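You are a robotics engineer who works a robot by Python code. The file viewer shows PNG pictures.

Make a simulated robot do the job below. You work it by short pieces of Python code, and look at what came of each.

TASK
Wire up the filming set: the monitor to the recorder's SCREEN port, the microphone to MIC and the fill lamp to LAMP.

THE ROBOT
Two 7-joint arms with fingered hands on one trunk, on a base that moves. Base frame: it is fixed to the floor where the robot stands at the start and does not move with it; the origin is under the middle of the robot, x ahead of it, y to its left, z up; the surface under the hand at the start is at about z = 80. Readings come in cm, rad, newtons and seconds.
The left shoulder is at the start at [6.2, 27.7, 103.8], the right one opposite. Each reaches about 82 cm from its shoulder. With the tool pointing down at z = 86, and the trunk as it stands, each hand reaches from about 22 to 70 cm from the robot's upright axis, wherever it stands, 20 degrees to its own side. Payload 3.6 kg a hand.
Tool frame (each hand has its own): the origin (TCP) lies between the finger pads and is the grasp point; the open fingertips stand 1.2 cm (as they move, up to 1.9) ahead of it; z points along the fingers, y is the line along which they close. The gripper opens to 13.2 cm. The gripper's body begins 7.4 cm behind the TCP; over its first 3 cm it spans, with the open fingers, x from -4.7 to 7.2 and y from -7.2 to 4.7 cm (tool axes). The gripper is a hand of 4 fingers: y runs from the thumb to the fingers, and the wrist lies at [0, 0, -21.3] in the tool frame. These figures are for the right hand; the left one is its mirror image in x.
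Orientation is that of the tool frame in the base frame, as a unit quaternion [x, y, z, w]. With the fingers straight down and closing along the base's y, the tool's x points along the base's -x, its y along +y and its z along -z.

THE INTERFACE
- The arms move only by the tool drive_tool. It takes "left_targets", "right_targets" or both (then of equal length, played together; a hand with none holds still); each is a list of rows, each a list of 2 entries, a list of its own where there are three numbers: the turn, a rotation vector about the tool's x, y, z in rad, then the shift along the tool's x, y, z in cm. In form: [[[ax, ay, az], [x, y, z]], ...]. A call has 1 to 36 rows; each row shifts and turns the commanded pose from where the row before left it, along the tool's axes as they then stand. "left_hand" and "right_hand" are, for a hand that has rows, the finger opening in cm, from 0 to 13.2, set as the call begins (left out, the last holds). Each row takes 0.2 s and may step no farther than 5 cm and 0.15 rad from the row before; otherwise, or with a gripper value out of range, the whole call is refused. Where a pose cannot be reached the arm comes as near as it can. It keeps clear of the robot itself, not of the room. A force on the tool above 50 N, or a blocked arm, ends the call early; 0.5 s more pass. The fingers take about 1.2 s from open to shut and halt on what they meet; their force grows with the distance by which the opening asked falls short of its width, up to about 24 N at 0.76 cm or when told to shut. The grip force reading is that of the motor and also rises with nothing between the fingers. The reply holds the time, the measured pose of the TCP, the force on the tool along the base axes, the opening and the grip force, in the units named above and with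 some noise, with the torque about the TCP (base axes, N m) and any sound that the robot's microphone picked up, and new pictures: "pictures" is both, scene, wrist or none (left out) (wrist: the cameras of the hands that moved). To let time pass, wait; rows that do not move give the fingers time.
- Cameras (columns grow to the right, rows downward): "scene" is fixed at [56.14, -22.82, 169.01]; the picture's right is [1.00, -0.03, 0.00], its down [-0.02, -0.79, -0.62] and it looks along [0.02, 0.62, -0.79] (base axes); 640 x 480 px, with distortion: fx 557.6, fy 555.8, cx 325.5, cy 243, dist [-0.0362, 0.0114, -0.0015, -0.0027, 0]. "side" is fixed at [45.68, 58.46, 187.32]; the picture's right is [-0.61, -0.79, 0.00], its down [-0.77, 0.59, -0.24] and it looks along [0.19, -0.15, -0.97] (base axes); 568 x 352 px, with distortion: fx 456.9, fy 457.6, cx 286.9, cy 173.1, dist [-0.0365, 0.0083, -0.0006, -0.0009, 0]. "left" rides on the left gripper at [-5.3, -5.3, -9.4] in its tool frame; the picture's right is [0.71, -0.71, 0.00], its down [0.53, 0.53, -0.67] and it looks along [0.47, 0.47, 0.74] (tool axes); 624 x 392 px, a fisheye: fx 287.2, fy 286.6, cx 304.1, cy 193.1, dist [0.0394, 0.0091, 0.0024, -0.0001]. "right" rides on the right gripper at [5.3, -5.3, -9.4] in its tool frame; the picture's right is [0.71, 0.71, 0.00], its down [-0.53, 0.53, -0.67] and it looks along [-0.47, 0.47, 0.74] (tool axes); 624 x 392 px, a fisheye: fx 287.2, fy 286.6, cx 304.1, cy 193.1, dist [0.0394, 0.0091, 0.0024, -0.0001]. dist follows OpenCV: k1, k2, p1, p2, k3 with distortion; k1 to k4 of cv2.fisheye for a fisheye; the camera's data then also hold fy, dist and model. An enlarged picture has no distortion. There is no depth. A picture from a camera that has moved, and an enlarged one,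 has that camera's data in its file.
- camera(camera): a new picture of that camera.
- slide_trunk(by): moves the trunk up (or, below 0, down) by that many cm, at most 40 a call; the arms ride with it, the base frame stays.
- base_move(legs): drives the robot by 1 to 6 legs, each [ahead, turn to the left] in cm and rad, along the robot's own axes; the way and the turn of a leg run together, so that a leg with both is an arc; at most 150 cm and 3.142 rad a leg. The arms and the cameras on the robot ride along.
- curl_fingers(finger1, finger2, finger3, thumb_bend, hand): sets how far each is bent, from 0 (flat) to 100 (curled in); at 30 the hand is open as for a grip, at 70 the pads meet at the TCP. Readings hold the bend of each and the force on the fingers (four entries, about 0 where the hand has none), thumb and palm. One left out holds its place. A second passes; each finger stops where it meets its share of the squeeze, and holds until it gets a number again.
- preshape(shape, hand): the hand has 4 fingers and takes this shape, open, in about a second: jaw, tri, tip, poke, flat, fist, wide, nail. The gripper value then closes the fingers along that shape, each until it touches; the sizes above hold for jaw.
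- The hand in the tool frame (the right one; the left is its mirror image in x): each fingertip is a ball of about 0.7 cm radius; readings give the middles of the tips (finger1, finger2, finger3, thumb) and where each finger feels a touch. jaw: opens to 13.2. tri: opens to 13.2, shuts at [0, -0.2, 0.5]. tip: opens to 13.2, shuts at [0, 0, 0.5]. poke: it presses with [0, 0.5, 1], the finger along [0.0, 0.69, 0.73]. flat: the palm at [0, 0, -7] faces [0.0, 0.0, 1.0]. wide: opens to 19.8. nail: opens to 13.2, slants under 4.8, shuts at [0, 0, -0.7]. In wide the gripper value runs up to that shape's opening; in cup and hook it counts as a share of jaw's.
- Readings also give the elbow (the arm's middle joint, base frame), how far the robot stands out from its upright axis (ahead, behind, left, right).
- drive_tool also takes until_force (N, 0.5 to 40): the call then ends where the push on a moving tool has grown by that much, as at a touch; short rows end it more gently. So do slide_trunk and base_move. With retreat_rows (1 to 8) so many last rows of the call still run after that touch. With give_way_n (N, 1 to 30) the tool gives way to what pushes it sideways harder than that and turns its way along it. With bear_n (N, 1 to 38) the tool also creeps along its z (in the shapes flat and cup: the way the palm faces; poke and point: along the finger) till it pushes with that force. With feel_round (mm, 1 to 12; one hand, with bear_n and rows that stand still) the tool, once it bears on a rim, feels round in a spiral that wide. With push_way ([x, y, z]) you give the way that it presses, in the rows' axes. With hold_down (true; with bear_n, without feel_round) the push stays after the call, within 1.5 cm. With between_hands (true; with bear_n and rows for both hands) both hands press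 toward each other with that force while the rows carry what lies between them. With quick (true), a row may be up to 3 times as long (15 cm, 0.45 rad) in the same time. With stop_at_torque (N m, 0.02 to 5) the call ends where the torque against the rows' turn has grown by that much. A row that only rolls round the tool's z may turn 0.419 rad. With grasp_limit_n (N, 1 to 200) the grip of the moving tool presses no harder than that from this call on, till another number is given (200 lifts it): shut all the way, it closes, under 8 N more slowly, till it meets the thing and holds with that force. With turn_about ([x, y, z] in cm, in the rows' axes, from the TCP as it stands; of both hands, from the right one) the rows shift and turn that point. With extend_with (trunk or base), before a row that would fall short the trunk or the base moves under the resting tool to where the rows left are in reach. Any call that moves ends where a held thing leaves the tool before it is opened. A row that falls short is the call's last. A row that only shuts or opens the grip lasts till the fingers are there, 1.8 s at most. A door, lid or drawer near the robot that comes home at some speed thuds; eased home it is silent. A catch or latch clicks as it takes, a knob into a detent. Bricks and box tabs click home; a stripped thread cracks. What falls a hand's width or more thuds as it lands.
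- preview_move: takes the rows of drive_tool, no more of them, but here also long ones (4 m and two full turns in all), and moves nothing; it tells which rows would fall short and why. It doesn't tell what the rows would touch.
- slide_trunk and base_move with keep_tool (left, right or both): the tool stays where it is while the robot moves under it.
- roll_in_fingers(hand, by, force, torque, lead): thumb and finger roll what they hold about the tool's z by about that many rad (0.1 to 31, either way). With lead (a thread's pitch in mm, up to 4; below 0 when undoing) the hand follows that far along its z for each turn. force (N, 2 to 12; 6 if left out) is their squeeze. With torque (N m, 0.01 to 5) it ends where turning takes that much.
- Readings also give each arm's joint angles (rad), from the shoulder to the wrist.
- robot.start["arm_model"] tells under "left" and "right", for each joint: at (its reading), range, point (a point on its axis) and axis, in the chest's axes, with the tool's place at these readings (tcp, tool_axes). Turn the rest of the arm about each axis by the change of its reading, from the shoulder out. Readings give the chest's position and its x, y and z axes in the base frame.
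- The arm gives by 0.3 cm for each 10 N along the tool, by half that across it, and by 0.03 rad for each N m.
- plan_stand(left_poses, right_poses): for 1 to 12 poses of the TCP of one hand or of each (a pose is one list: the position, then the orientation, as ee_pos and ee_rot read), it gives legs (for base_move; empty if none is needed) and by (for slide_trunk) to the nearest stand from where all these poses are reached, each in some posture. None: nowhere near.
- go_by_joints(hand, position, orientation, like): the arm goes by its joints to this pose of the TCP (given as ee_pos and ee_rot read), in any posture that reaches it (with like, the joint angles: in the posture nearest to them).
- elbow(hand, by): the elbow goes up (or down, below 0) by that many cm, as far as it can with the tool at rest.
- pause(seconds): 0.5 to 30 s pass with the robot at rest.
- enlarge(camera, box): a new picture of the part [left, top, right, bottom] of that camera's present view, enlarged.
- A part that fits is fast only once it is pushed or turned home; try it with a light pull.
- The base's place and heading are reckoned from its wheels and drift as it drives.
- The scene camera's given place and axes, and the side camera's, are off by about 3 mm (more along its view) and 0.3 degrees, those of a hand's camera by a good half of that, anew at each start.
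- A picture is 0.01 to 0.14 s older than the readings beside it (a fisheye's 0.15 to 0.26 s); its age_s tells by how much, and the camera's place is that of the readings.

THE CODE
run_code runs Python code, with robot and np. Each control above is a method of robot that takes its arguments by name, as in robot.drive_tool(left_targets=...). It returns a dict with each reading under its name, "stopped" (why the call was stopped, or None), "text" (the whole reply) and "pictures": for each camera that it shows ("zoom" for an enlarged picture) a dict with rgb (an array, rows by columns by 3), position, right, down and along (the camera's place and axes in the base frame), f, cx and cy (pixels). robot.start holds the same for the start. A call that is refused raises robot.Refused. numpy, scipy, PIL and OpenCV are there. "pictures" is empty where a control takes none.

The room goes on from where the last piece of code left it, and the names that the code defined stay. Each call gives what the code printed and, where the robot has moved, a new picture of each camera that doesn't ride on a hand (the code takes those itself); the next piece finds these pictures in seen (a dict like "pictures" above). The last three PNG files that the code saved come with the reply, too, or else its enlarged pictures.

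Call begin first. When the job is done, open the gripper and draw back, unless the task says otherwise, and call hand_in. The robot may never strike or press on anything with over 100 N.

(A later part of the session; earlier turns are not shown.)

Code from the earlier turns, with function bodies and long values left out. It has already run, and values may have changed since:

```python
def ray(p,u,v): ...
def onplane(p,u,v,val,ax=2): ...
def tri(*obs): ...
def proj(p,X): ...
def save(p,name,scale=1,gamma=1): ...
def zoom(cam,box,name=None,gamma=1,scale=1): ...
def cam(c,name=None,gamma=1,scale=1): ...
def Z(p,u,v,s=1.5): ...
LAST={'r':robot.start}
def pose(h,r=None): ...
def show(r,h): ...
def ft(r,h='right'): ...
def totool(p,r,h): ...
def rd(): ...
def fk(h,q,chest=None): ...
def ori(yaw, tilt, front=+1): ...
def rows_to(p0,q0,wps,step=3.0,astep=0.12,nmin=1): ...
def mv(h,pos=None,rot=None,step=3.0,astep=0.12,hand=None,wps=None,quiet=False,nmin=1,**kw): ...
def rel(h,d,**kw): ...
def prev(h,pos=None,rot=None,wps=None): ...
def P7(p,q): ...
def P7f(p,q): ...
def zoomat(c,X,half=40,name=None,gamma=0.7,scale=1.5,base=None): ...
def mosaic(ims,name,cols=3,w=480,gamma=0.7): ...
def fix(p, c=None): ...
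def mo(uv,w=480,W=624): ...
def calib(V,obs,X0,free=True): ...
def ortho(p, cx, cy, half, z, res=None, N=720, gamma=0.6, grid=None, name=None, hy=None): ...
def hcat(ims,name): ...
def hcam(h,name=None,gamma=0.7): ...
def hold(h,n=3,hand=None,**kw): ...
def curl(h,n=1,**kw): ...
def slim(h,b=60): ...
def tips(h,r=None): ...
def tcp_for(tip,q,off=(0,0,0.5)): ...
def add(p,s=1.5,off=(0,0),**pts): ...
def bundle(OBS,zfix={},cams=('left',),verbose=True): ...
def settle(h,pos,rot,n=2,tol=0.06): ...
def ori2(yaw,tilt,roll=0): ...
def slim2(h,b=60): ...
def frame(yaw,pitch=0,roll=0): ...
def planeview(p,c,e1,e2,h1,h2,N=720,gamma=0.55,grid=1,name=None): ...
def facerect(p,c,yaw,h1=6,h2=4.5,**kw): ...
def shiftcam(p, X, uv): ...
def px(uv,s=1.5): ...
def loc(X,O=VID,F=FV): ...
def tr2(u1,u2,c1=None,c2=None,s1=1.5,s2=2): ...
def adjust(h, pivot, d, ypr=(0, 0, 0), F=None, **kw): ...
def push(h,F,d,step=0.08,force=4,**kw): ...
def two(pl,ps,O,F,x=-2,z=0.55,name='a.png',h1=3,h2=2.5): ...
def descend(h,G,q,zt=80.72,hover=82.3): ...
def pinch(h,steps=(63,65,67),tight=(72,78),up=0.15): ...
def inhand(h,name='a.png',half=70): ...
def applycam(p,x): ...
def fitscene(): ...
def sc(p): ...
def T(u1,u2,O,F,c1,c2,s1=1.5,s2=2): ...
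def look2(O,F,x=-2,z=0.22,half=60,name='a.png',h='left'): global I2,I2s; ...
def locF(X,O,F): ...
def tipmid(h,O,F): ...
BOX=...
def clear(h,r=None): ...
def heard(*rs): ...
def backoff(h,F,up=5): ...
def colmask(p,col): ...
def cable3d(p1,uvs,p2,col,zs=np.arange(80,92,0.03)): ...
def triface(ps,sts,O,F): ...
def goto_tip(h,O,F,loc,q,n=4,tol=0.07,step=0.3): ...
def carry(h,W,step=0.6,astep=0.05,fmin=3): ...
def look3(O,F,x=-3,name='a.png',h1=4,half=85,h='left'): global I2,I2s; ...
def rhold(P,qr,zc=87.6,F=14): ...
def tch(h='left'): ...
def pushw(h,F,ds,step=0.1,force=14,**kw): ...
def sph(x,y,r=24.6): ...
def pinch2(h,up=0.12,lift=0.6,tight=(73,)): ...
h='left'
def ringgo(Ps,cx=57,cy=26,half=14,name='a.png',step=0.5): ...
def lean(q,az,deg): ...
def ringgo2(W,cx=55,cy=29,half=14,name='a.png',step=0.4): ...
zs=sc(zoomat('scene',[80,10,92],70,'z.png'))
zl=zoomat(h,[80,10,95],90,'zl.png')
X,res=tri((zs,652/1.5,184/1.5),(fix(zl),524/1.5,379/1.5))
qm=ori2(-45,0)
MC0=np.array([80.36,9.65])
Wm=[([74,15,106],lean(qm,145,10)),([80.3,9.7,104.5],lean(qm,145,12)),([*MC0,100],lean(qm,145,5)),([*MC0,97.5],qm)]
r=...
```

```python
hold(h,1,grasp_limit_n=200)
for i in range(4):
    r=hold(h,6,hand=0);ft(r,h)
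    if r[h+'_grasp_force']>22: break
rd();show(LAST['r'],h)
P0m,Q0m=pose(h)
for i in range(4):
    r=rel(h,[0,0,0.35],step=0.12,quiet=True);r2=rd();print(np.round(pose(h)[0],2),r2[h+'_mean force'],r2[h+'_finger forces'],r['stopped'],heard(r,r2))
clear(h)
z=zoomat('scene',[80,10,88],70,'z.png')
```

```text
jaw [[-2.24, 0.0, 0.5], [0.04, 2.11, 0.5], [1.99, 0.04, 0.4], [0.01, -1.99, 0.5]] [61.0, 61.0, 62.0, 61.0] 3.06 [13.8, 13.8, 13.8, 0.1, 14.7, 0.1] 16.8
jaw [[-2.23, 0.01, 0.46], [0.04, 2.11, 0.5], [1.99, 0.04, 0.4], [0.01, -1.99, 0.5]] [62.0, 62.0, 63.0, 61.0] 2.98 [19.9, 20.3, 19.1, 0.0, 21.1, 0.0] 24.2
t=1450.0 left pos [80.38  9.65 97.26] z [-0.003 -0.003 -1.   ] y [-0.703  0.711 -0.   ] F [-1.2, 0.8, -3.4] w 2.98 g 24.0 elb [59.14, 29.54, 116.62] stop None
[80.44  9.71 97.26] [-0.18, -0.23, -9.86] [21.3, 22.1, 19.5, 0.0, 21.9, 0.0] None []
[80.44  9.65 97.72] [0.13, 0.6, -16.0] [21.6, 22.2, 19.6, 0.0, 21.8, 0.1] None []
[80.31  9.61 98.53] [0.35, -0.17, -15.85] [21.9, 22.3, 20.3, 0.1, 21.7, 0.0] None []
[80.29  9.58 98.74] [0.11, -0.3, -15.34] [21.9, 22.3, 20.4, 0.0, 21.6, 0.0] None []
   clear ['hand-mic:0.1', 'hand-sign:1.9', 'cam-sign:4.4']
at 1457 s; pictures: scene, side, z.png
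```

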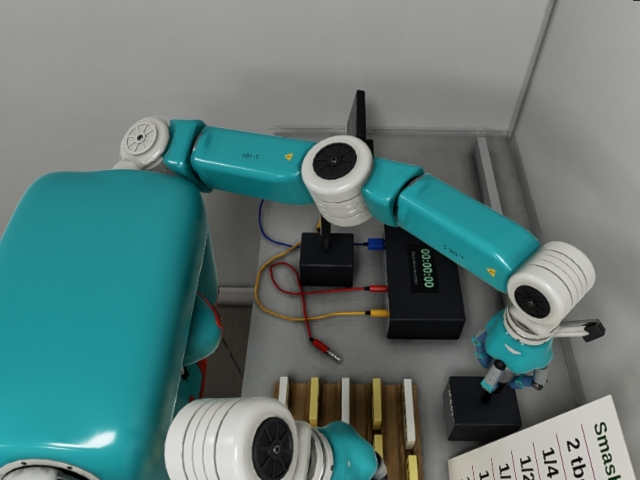

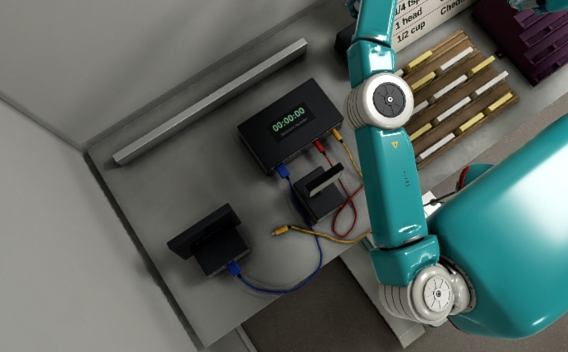

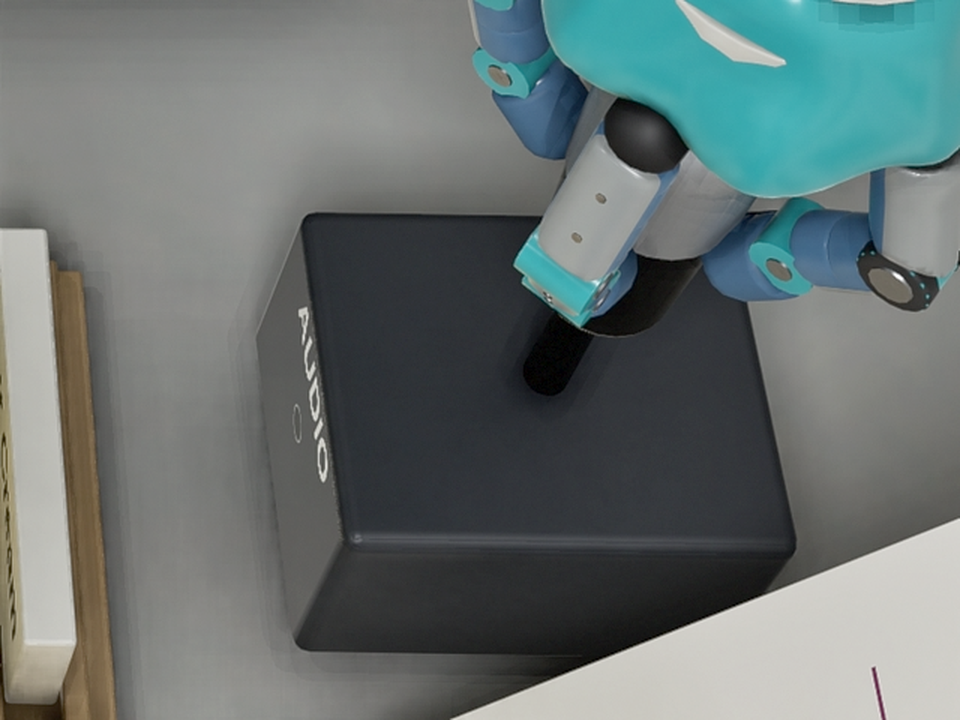

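```python
ok=carry(h,[([80.8,11.5,98.7],ori2(-52,0)),([82.0,12.85,98.5],ori2(-65,0))],step=0.3,astep=0.04)
settle(h,np.array([82.0,12.85,98.3]),ori2(-65,0))
for i in range(9):
    r=rel(h,[0,0,-0.2],step=0.1,quiet=True);r2=rd();print(np.round(pose(h)[0],2),r2[h+'_mean force'],r['stopped'],heard(r,r2))
    if r2[h+'_mean force'][2]>-2: break
```

```text
[80.8 11.5 98.8] [22.0, 22.2, 20.6] [-2.15, 0.08, 0.45] [0.28, -0.43, -15.7] []
   clear ['hand-mic:0.2', 'hand-sign:3.7', 'cam-sign:5.4']
[82.  12.8 98.6] [21.9, 22.0, 20.9] [-2.17, -0.05, 0.37] [0.26, -0.04, -15.66] []
   clear ['hand-mic:0.0', 'hand-sign:5.2', 'cam-sign:5.1']
t=1463.9 left pos [82.17 12.83 98.33] z [-0.004 -0.001 -1.   ] y [-0.424  0.906  0.001] F [-0.1, -0.5, -15.8] w 2.99 g 23.8 elb [60.4, 31.77, 116.21] stop None
[82.26 12.85 97.99] [0.05, 0.1, -15.35] None []
[82.11 12.87 97.92] [0.39, -0.04, -15.74] None []
[82.09 12.95 97.77] [0.37, -0.06, -15.87] None []
[82.13 12.74 97.55] [-0.03, 0.12, -15.7] None []
[81.98 12.82 97.31] [0.06, 0.09, -16.09] None []
[81.97 12.83 97.25] [-0.6, -0.24, -14.27] None []
[81.93 12.89 97.19] [0.1, -1.65, -8.26] None []
[82.04 12.82 97.09] [-1.87, -1.51, -5.27] None []
[81.95 12.65 97.06] [-1.03, -2.7, -0.56] None []
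at 1475 s; pictures: scene, side
```

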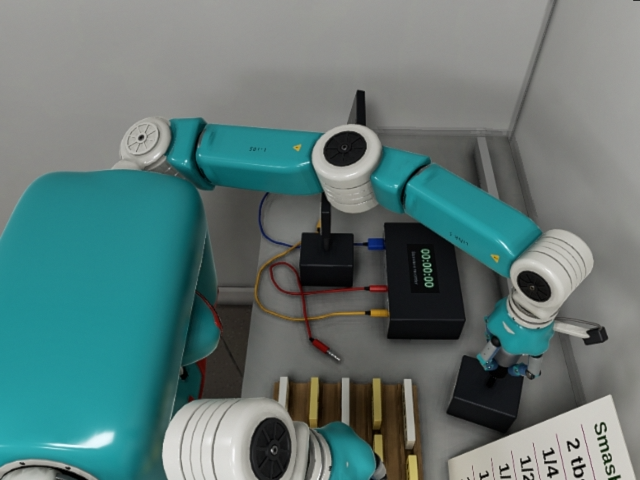

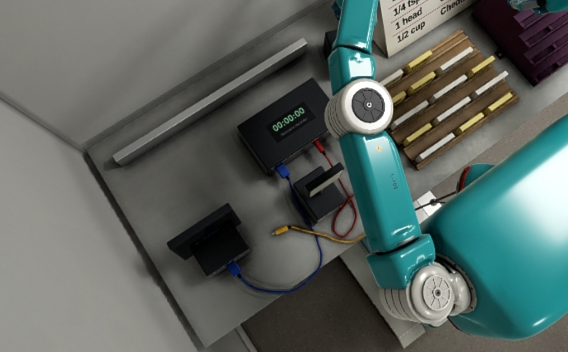

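```python
r=hold(h,4,hand=4.2);print(heard(r));r=hold(h,5,hand=7.5);ft(r,h);print(heard(r))
q2=ori2(-65,0)
Wm=[([82,12.85,100],lean(q2,145,6)),([82,12.85,104.5],lean(q2,145,14)),([74,17,106],lean(q2,145,10)),([68,20,104],ori2(-23,10))]
r=prev(h,wps=Wm)
if 'every row' in r['text']:
    for i,w in enumerate(Wm):
        r=mv(h,*w,step=0.5 if i<2 else 1.2,astep=0.06,until_force=3,quiet=True);print(np.round(pose(h)[0],1),heard(r))
        if r['stopped']: break
rd()
zs=sc(zoomat('scene',[81,13,88],70,'z.png'))
ortho(zs,82,13,9,86.7,name='o1.png')
```

```text
[]
jaw [[-4.44, -0.04, 0.5], [-0.01, 4.38, 0.49], [4.37, 0.06, 0.47], [0.0, -4.45, 0.5]] [47.0, 47.0, 48.0, 47.0] 7.41 [0.0, 0.1, 0.0, 0.0, 0.0, 0.1] 0.1
[]
every row is in reach
left fingertips at the last pose, as now bent (base frame): [[69.8, 24.1, 102.9], [64.1, 21.8, 102.1], [66.4, 16.0, 102.9], [72.1, 18.4, 103.7]]
[82.1 12.9 99.4] []
[ 82.   12.9 104.6] []
[ 74.  17. 106.] []
[ 67.8  20.2 104.1] []
at 1492 s; pictures: scene, side, z.png, o1.png
```

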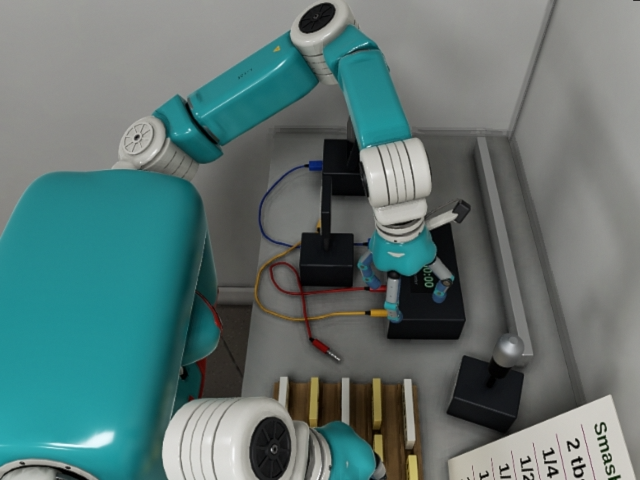

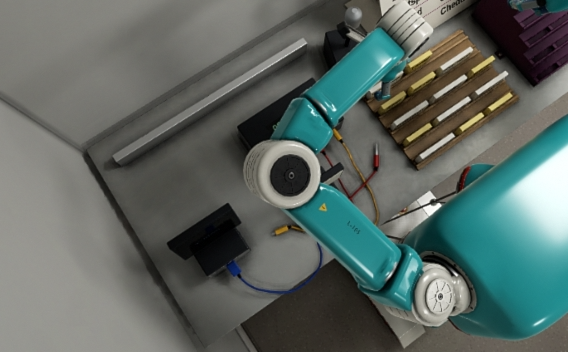

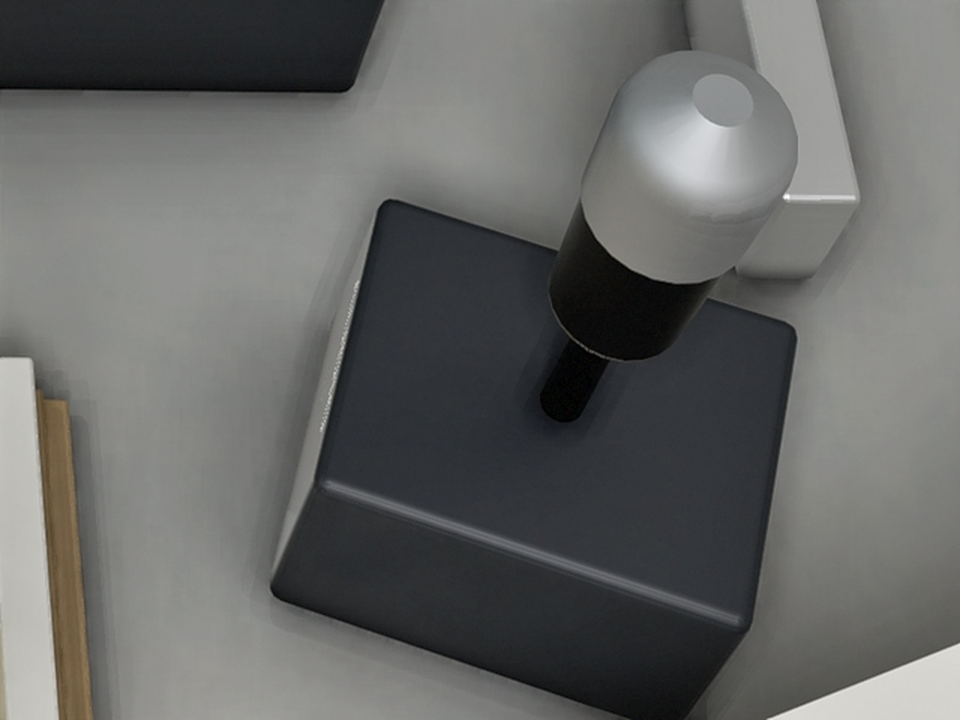

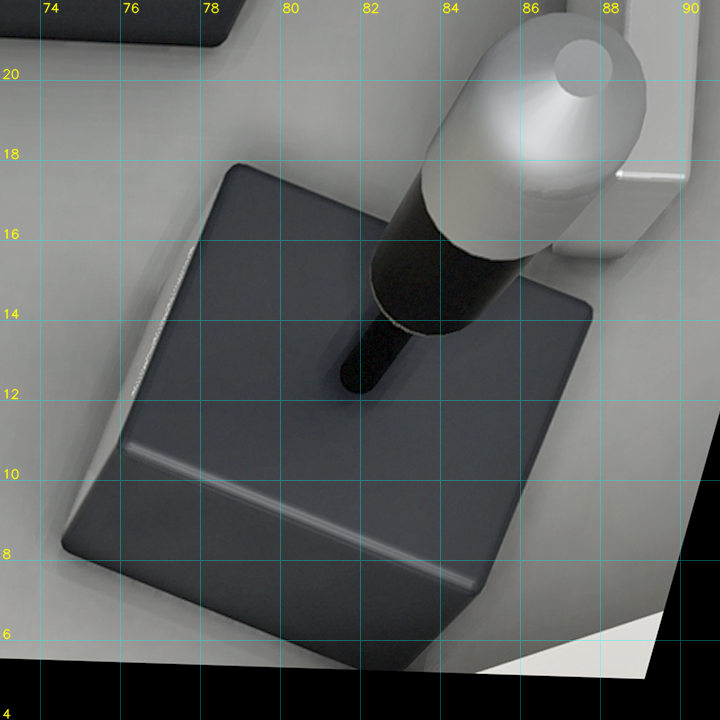

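```python
BOX['mic']=([80.1,10.8,86],[83.8,14.5,101.5])
AP=np.array([77.46,14.48,83.8]);FA=frame(-22.2)
r=mv(h,[58,22,100],ori2(-42,0),step=1.5,astep=0.08,until_force=4,quiet=True);clear(h)
slim2(h,63)
r=mv(h,[55.8,23.3,88],ori2(-42,0),step=1,astep=0.08,until_force=3,quiet=True);rd();show(LAST['r'],h);clear(h)
zs=sc(zoomat('scene',[56,23,80.6],53));zl=zoomat(h,[56.3,23.2,80.6],70)
hcat([ortho(zs,56,23.3,5,80.65),ortho(zl,56,23.3,5,80.65)],'a.png')
```

```text
clear []
fingers [[-1.87, -0.04, 0.53], [0.08, -0.48, -2.16], [1.95, 0.04, 0.5], [-0.01, 2.31, -3.76]] [63.0, 86.0, 63.0, 100.0] 3.72 [0.0, 0.1, 0.0, 0.0, 0.0, 0.0] 0.1
t=1514.9 left pos [55.71 23.26 88.21] z [ 0.003 -0.003 -1.   ] y [-0.743  0.669 -0.004] F [0.2, 0.4, -0.1] w 3.76 g 0.0 elb [60.73, 50.93, 116.88] stop None
   clear []
at 1515 s; pictures: scene, side, a.png
```

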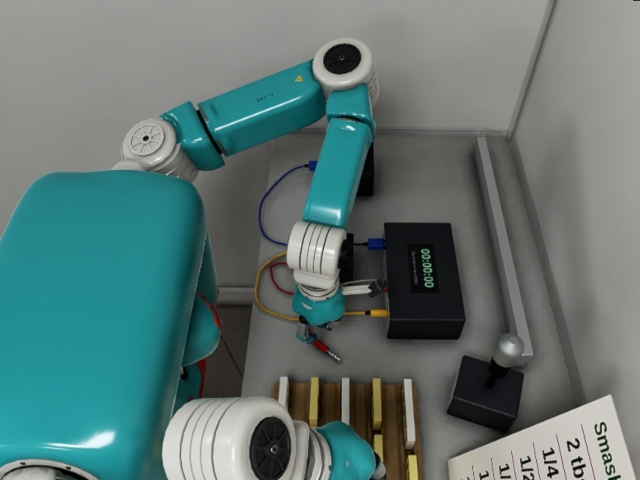

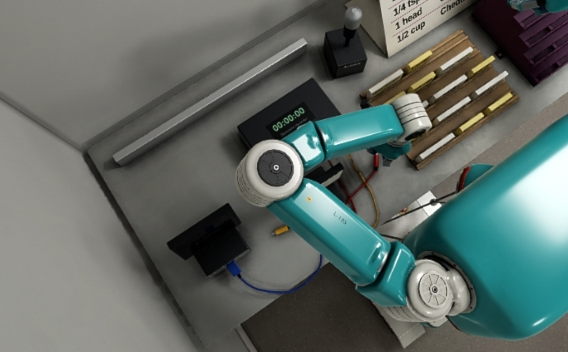

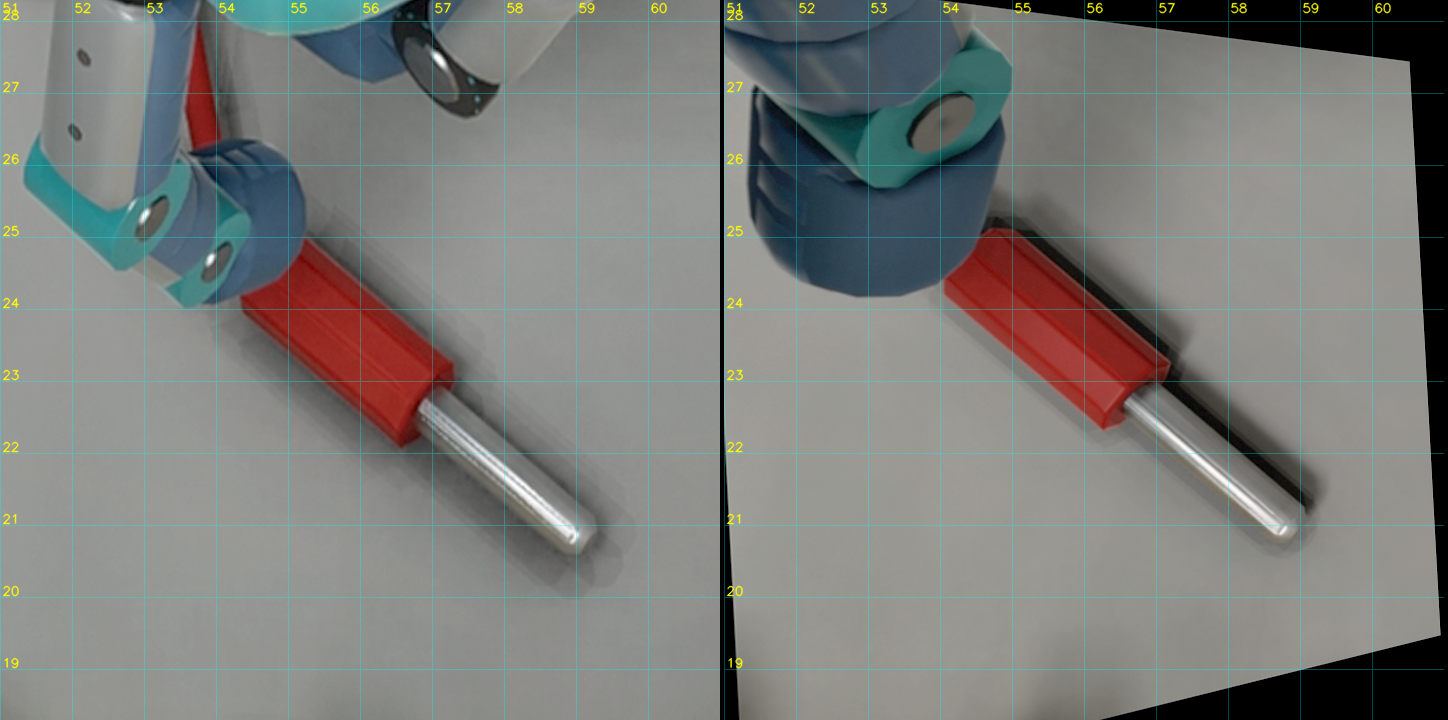

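```python
r=robot.elbow(hand=h,by=8);LAST['r']=r;show(r,h);clear(h)
G=[55.58,23.72];qg=ori2(-40,7)
r=mv(h,tcp_for([*G,84.5],qg),qg,step=0.6,astep=0.04,until_force=3);clear(h)
settle(h,tcp_for([*G,82.4],qg),qg);clear(h)
zs=sc(zoomat('scene',[56,23,80.6],53));zl=zoomat(h,[56.3,23.2,80.6],70)
hcat([ortho(zs,56,23.3,5,80.65),ortho(zl,56,23.3,5,80.65)],'a.png');print(tips(h)[[0,2]])
```

```text
t=1516.1 left pos [55.72 23.27 88.21] z [ 0.003 -0.003 -1.   ] y [-0.743  0.669 -0.004] F [-0.4, -0.3, -0.3] w 3.78 g 0.1 elb [58.44, 47.87, 124.96] stop None
   clear []
t=1518.7 left pos [55.7  23.88 84.81] z [ 0.086 -0.077 -0.993] y [-0.757  0.643 -0.115] F [0.2, -0.1, 0.3] w 3.78 g 0.1 elb [58.98, 47.84, 123.39] stop None
   clear []
t=1520.9 left pos [55.51 23.78 82.93] z [ 0.09  -0.079 -0.993] y [-0.763  0.635 -0.12 ] F [0.4, -0.5, 0.4] w 3.74 g 0.1 elb [59.99, 47.42, 122.34] stop None
   clear ['fore-lamp head:4.9', 'wrist-lamp head:5.8']
[[56.784 25.15  82.403]
 [54.277 22.267 82.435]]
at 1521 s; pictures: scene, side, a.png
```

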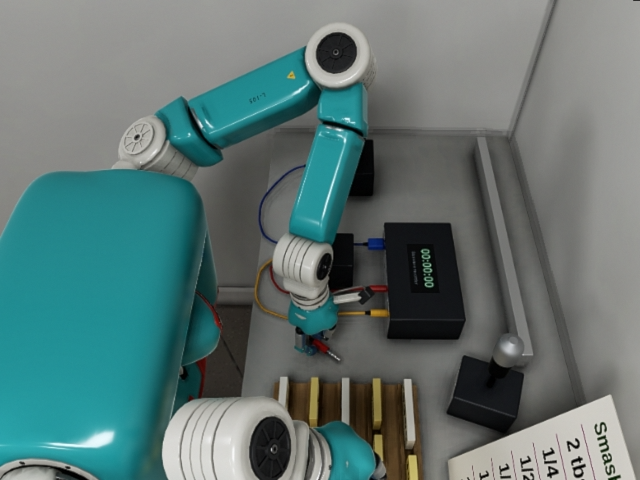

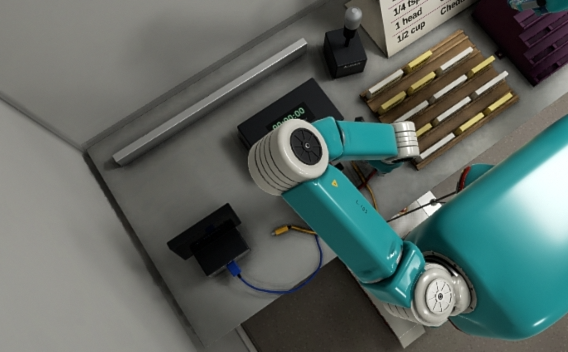

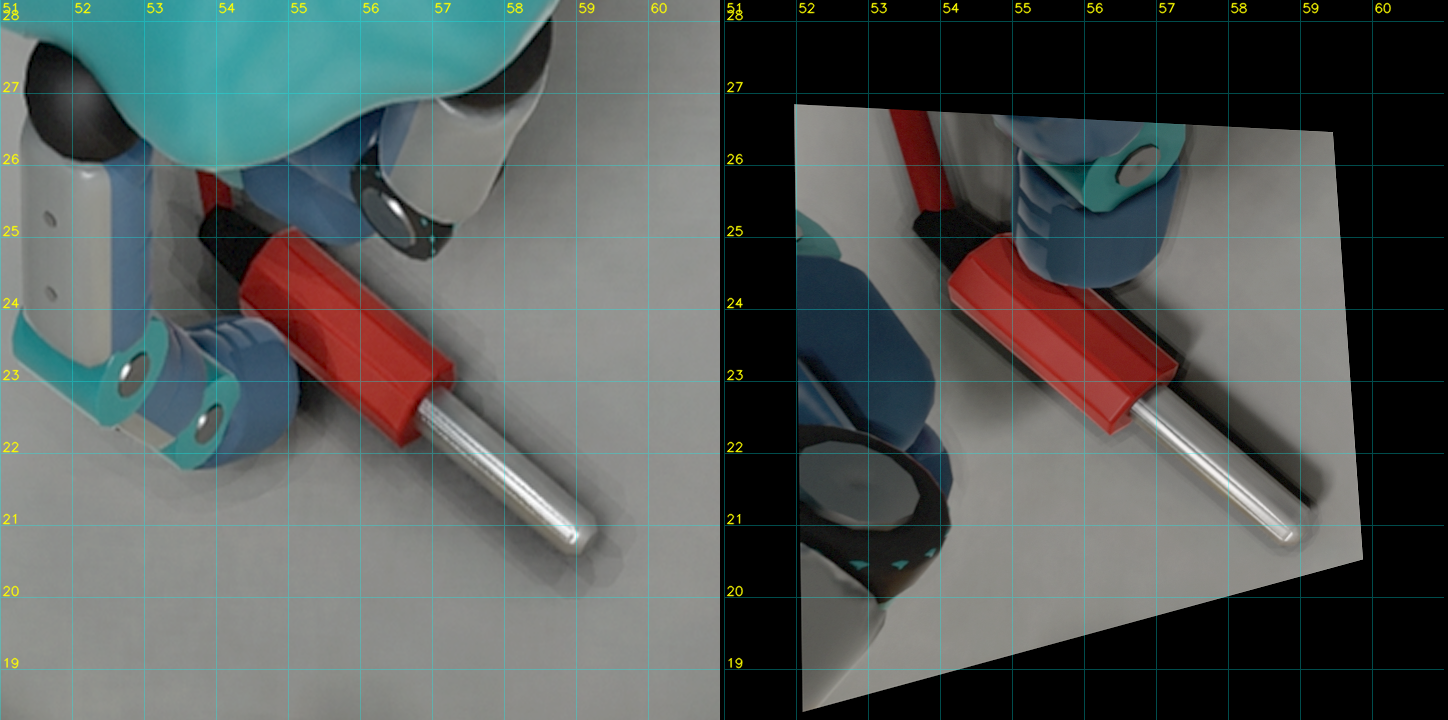

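```python
G=[55.64,23.72]
r=mv(h,tcp_for([*G,80.85],qg),qg,step=0.15,until_force=2,quiet=True);rd();show(LAST['r'],h);print(tips(h)[[0,2]]);clear(h)
pinch2(h)
zs=sc(zoomat('scene',[56,23,80.6],53));zl=zoomat(h,[56.3,23.2,81.2],70)
hcat([ortho(zs,56,23.3,5,81.2),ortho(zl,56,23.3,5,81.2)],'a.png');print(tips(h)[[0,2]])
```

```text
t=1524.2 left pos [55.5  23.78 81.37] z [ 0.098 -0.082 -0.992] y [-0.757  0.64  -0.128] F [0.2, 0.0, -0.1] w 3.8 g 0.1 elb [60.64, 46.7, 120.59] stop None
[[56.789 25.139 80.85 ]
 [54.26  22.275 80.869]]
   clear ['fore-lamp head:3.8', 'wrist-lamp head:5.6']
65 [-1.49, 0.0, 0.52] [1.54, -0.02, 0.54] [0.0, 0.0, 0.0] [0.2, 0.0, -0.9] []
67 [-1.23, 0.06, 0.69] [1.14, 0.07, 0.52] [0.2, 0.0, 0.0] [0.4, 0.2, 0.6] []
68 [-1.11, 0.06, 0.63] [1.05, 0.08, 0.62] [2.9, 0.0, 2.8] [-0.1, -0.7, -0.3] ['left_touch: [[-0.54, -0.02, 0.8], -, [0.58, -0.03, 0.71], -]']
69 [-1.18, -0.01, 0.72] [0.95, 0.02, 0.67] [4.6, 0.0, 4.3] [1.0, 0.8, 3.2] ['left_touch: [[-0.71, -0.06, 0.78], -, [0.56, -0.08, 0.77], -]']
70 [-1.18, -0.01, 0.72] [0.95, 0.02, 0.67] [5.0, 0.0, 5.0] [-0.2, 0.9, 2.5] ['left_touch: [[-0.74, -0.08, 0.78], -, [0.59, -0.04, 0.86], -]']
73 [-1.0, 0.01, 0.66] [0.96, 0.08, 0.54] [5.4, 0.0, 5.6] [-0.6, -0.9, 0.1] ['left_touch: [[-0.59, -0.06, 0.81], -, [0.6, -0.06, 0.72], -]']
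[[56.261 24.296 81.523]
 [54.931 22.854 81.635]]
at 1533 s; pictures: scene, side, a.png
```

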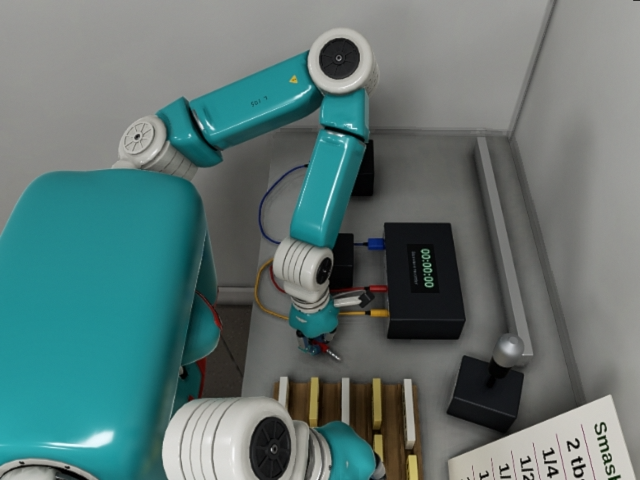

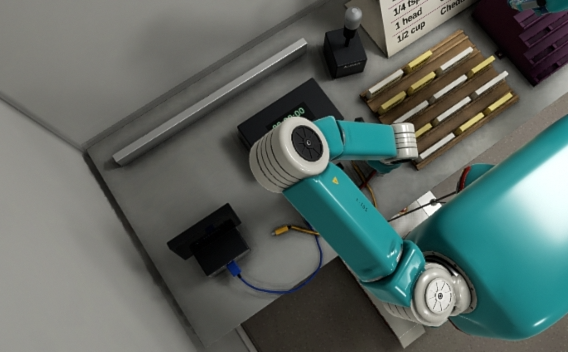

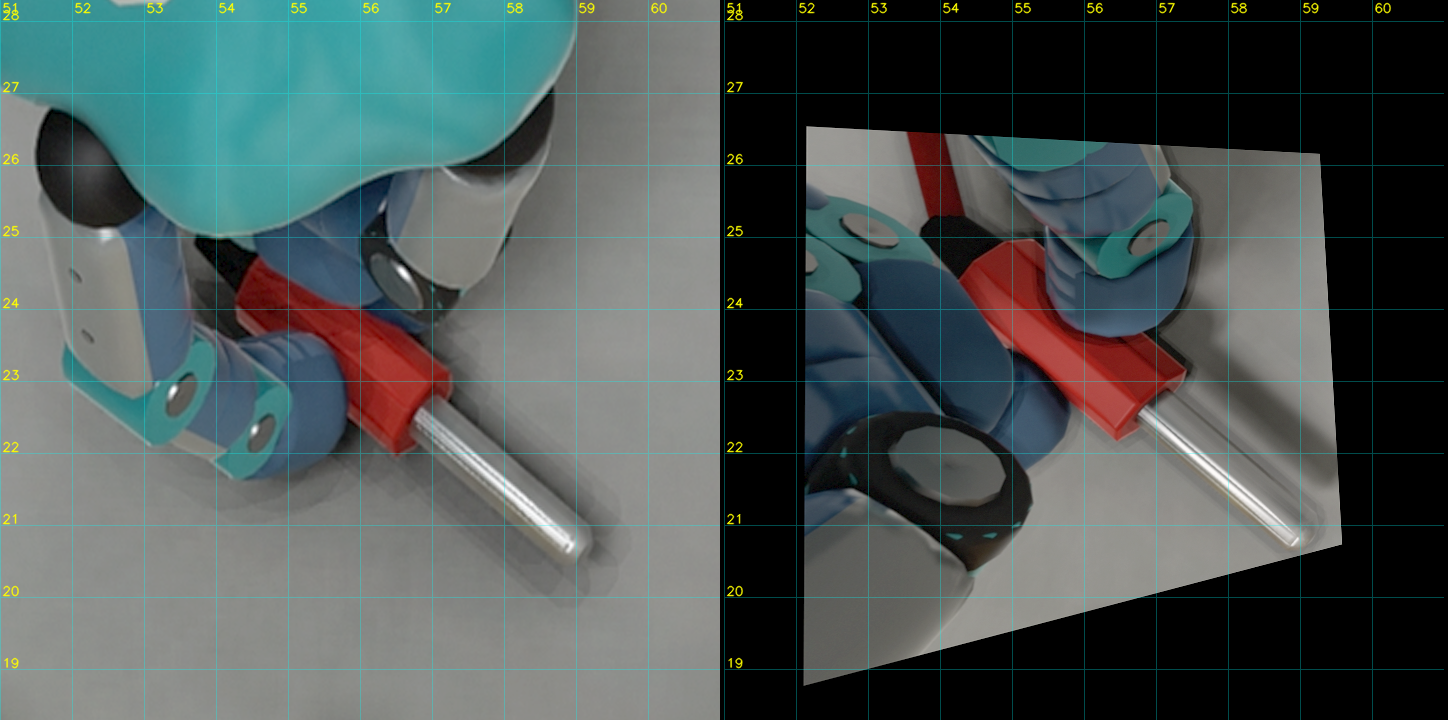

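```python
r=rel(h,[0,0,1.5],step=0.4,quiet=True)
r=curl(h,1,finger1=77,finger3=77);rd();ft(LAST['r'],h);print(tch(h))
qa=ori2(-22.2,7)
ok=carry(h,[(tcp_for([55.6,23.7,86],qg),qg),(tcp_for([59.5,22,86.5],ori2(-30,7)),ori2(-30,7)),(tcp_for([64,20.3,86],qa),qa)],step=0.5)
ortho(sc(cam('scene')),60,28,18,81,name='o1.png',grid=2)
inhand(h,'a.png',90)
```

```text
fingers [[-1.0, 0.01, 0.66], [-0.02, -0.56, -2.3], [0.96, 0.08, 0.54], [0.06, 2.37, -3.76]] [67.0, 87.0, 68.0, 100.0] 3.68 [6.5, 0.1, 6.4, 0.1, 0.0, 0.1] 6.5
['left_touch: [[-0.54, 0.01, 0.74], -, [0.51, 0.02, 0.68], -]']
[55.4 23.6 86.4] [6.3, 0.0, 6.4] [-1.0, 0.01, 0.66] [0.2, -0.1, -0.22] []
   clear []
[59.5 22.  86.8] [6.4, 0.0, 6.3] [-1.0, 0.01, 0.66] [0.03, 0.05, -0.37] []
   clear []
[64.  20.4 86.6] [6.3, 0.0, 6.3] [-1.0, 0.01, 0.66] [-0.32, 0.29, -0.12] []
   clear []
at 1544 s; pictures: scene, side, o1.png, a.png
```

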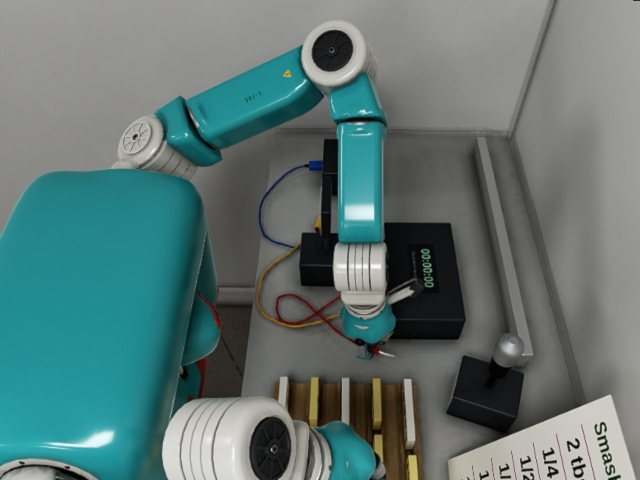

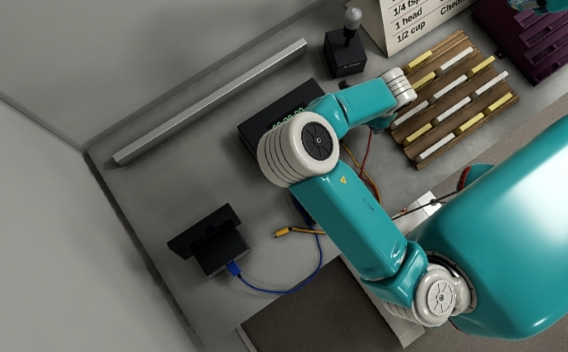

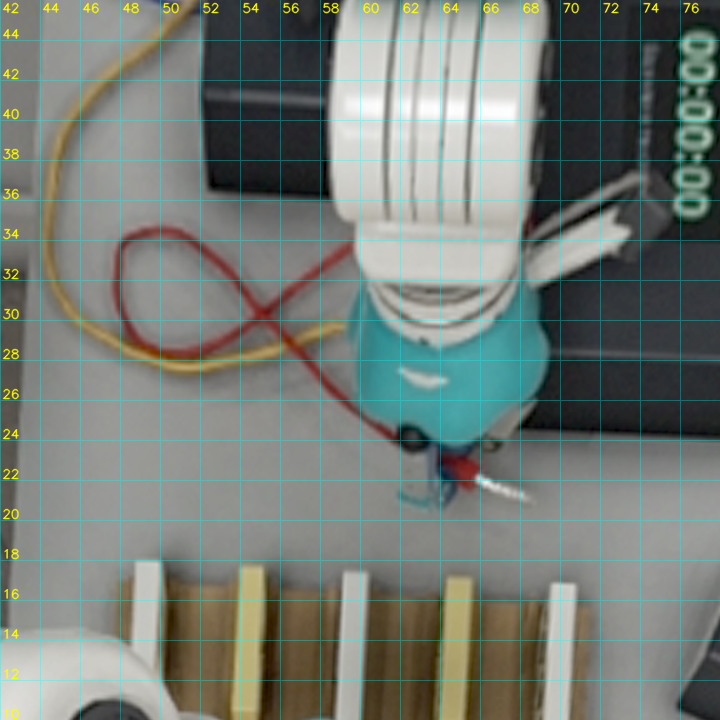

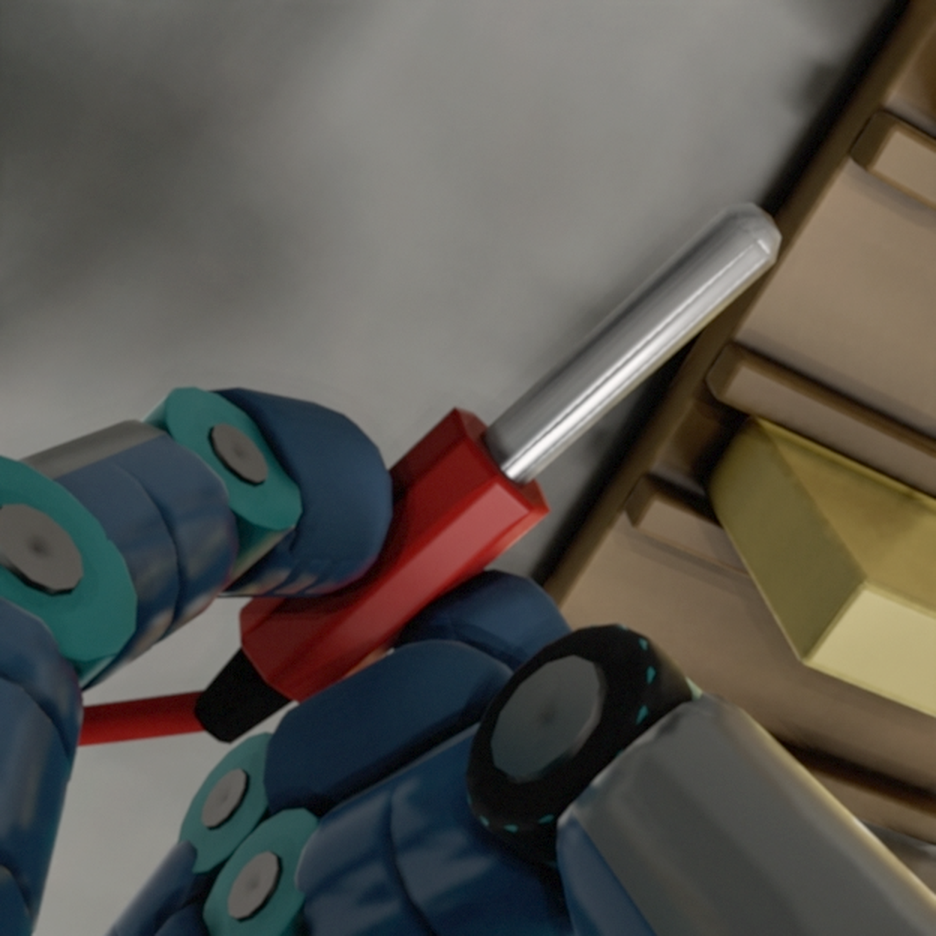

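```python
Wp=[(tcp_for(AP+FA.apply([-9.5,0,1.6]),qa),qa),(tcp_for(AP+FA.apply([-6.0,0,0.5]),qa),qa)]
ok=carry(h,Wp,step=0.4)
goto_tip(h,AP,FA,[-5.8,0,0.45],qa)
ortho(sc(cam('scene')),62,26,18,81,name='o1.png',grid=2)
zl=zoomat(h,AP+FA.apply([-1.5,0,0]),90,'zl.png');zd=zoomat('side',AP+FA.apply([-1,0,0]),48)
hcat([facerect(zl,AP,-22.2,h1=4.5,h2=3.5,grid=0.5),facerect(zd,AP,-22.2,h1=4.5,h2=3.5,grid=0.5)],'a.png')
```

```text
[68.6 18.  85.7] [6.3, 0.0, 6.3] [-1.0, 0.01, 0.66] [-0.07, 0.19, -0.19] []
   clear []
[72.  16.7 84.9] [6.8, 0.1, 7.7] [-1.0, 0.01, 0.66] [0.36, 0.21, 0.87] []
   clear ['hand-mic:4.9', 'cam-mic:4.0']
tip at [-5.79  -0.004  0.394] tries 4
at 1557 s; pictures: scene, side, o1.png, zl.png, a.png
```

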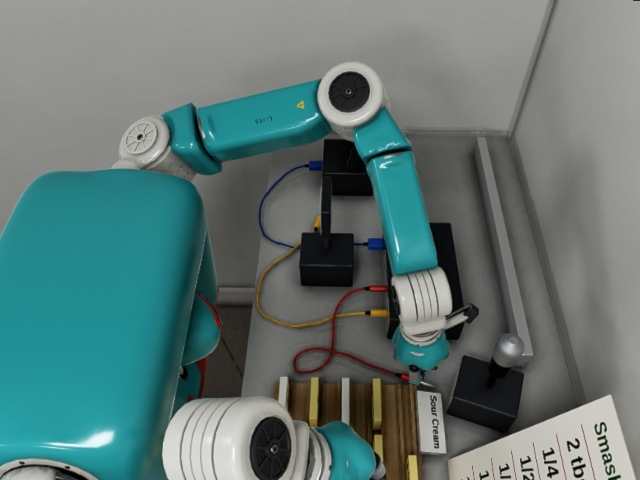

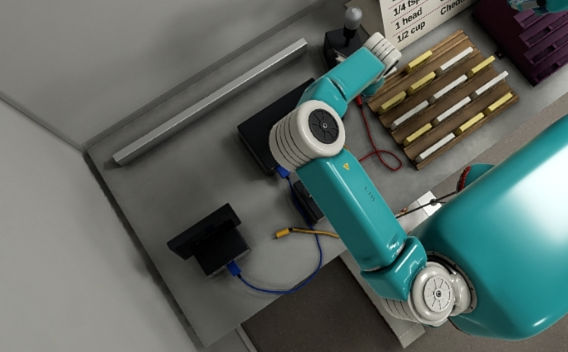

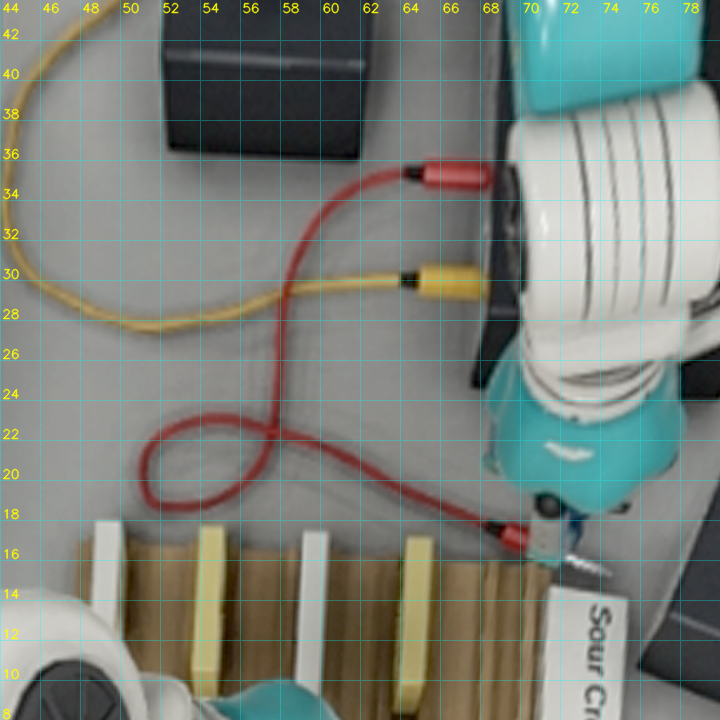

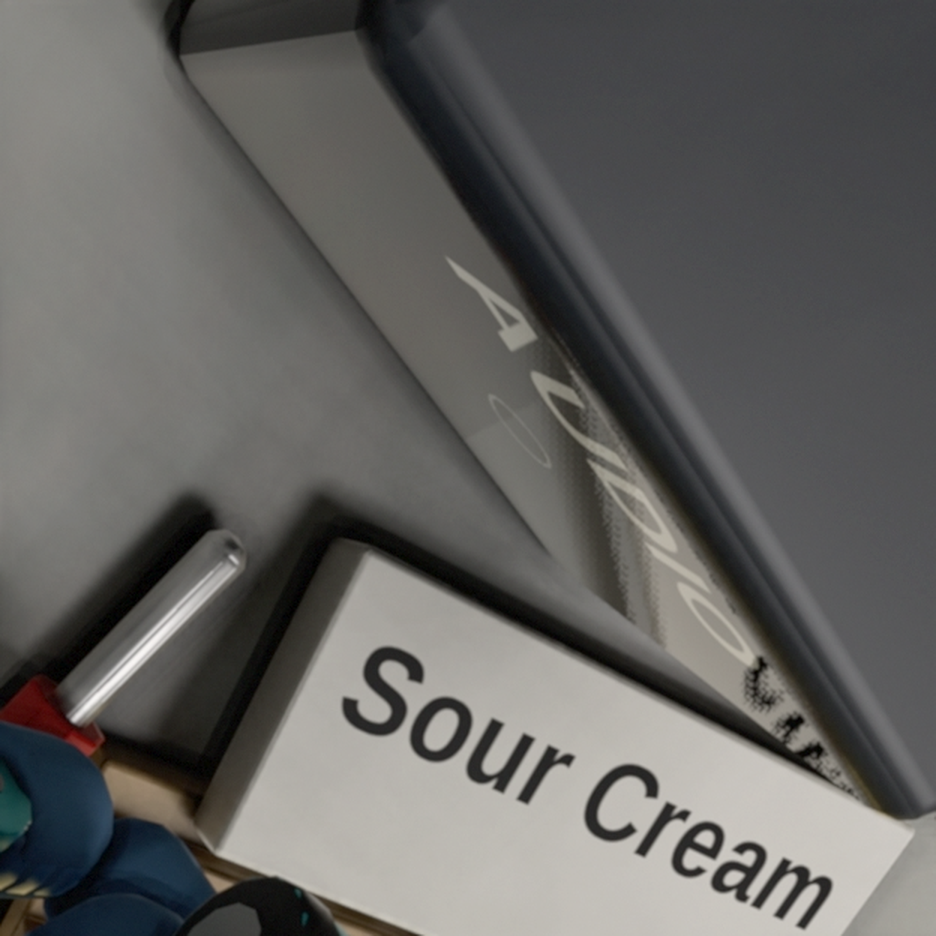

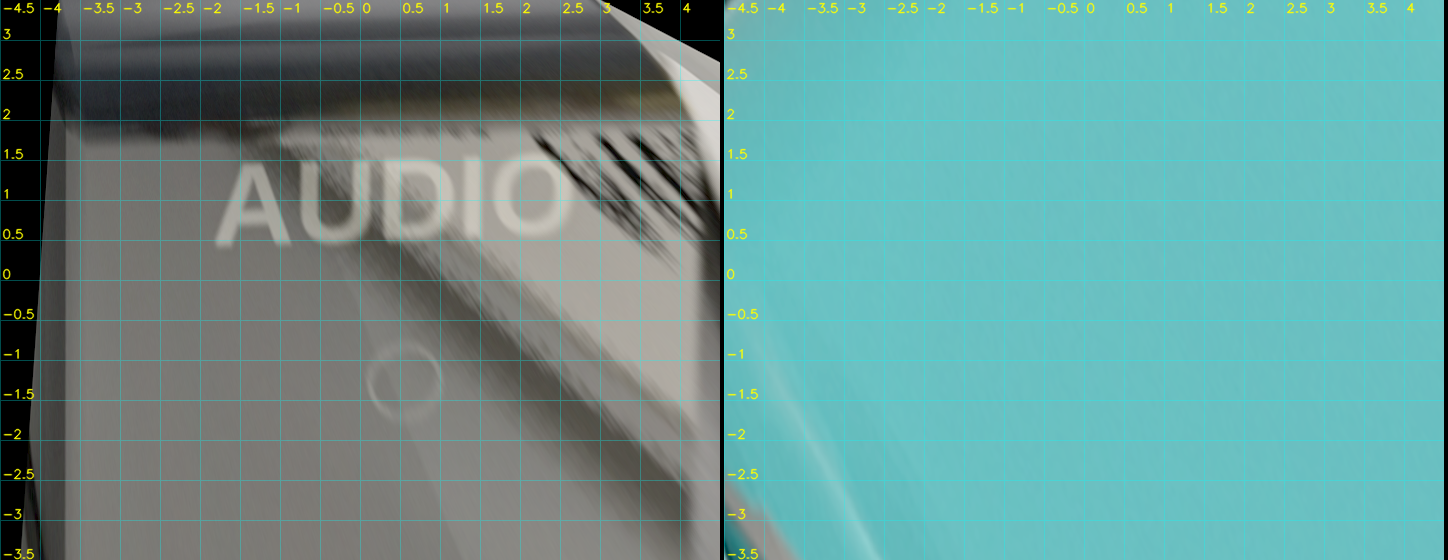

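```python
rd();ft(LAST['r'],h);print(tch(h));print(tips(h))
zs=sc(zoomat('scene',[72,10,82],60,'z.png'))
pl=hcam(h,'l.png')
zd=zoomat('side',[72,9,82],55,'zd.png')
```

```text
fingers [[-0.44, -0.05, 0.43], [0.01, -0.64, -2.17], [0.43, -0.01, 0.3], [-0.06, 2.2, -3.75]] [71.0, 87.0, 72.0, 100.0] 3.35 [0.0, 0.0, 0.0, 0.0, 0.0, 0.1] 0.1
[]
[[72.304 17.046 84.278]
 [72.371 16.541 86.934]
 [71.92  16.263 84.405]
 [69.609 17.761 88.139]]
at 1558 s; pictures: scene, side, z.png, l.png, zd.png
```

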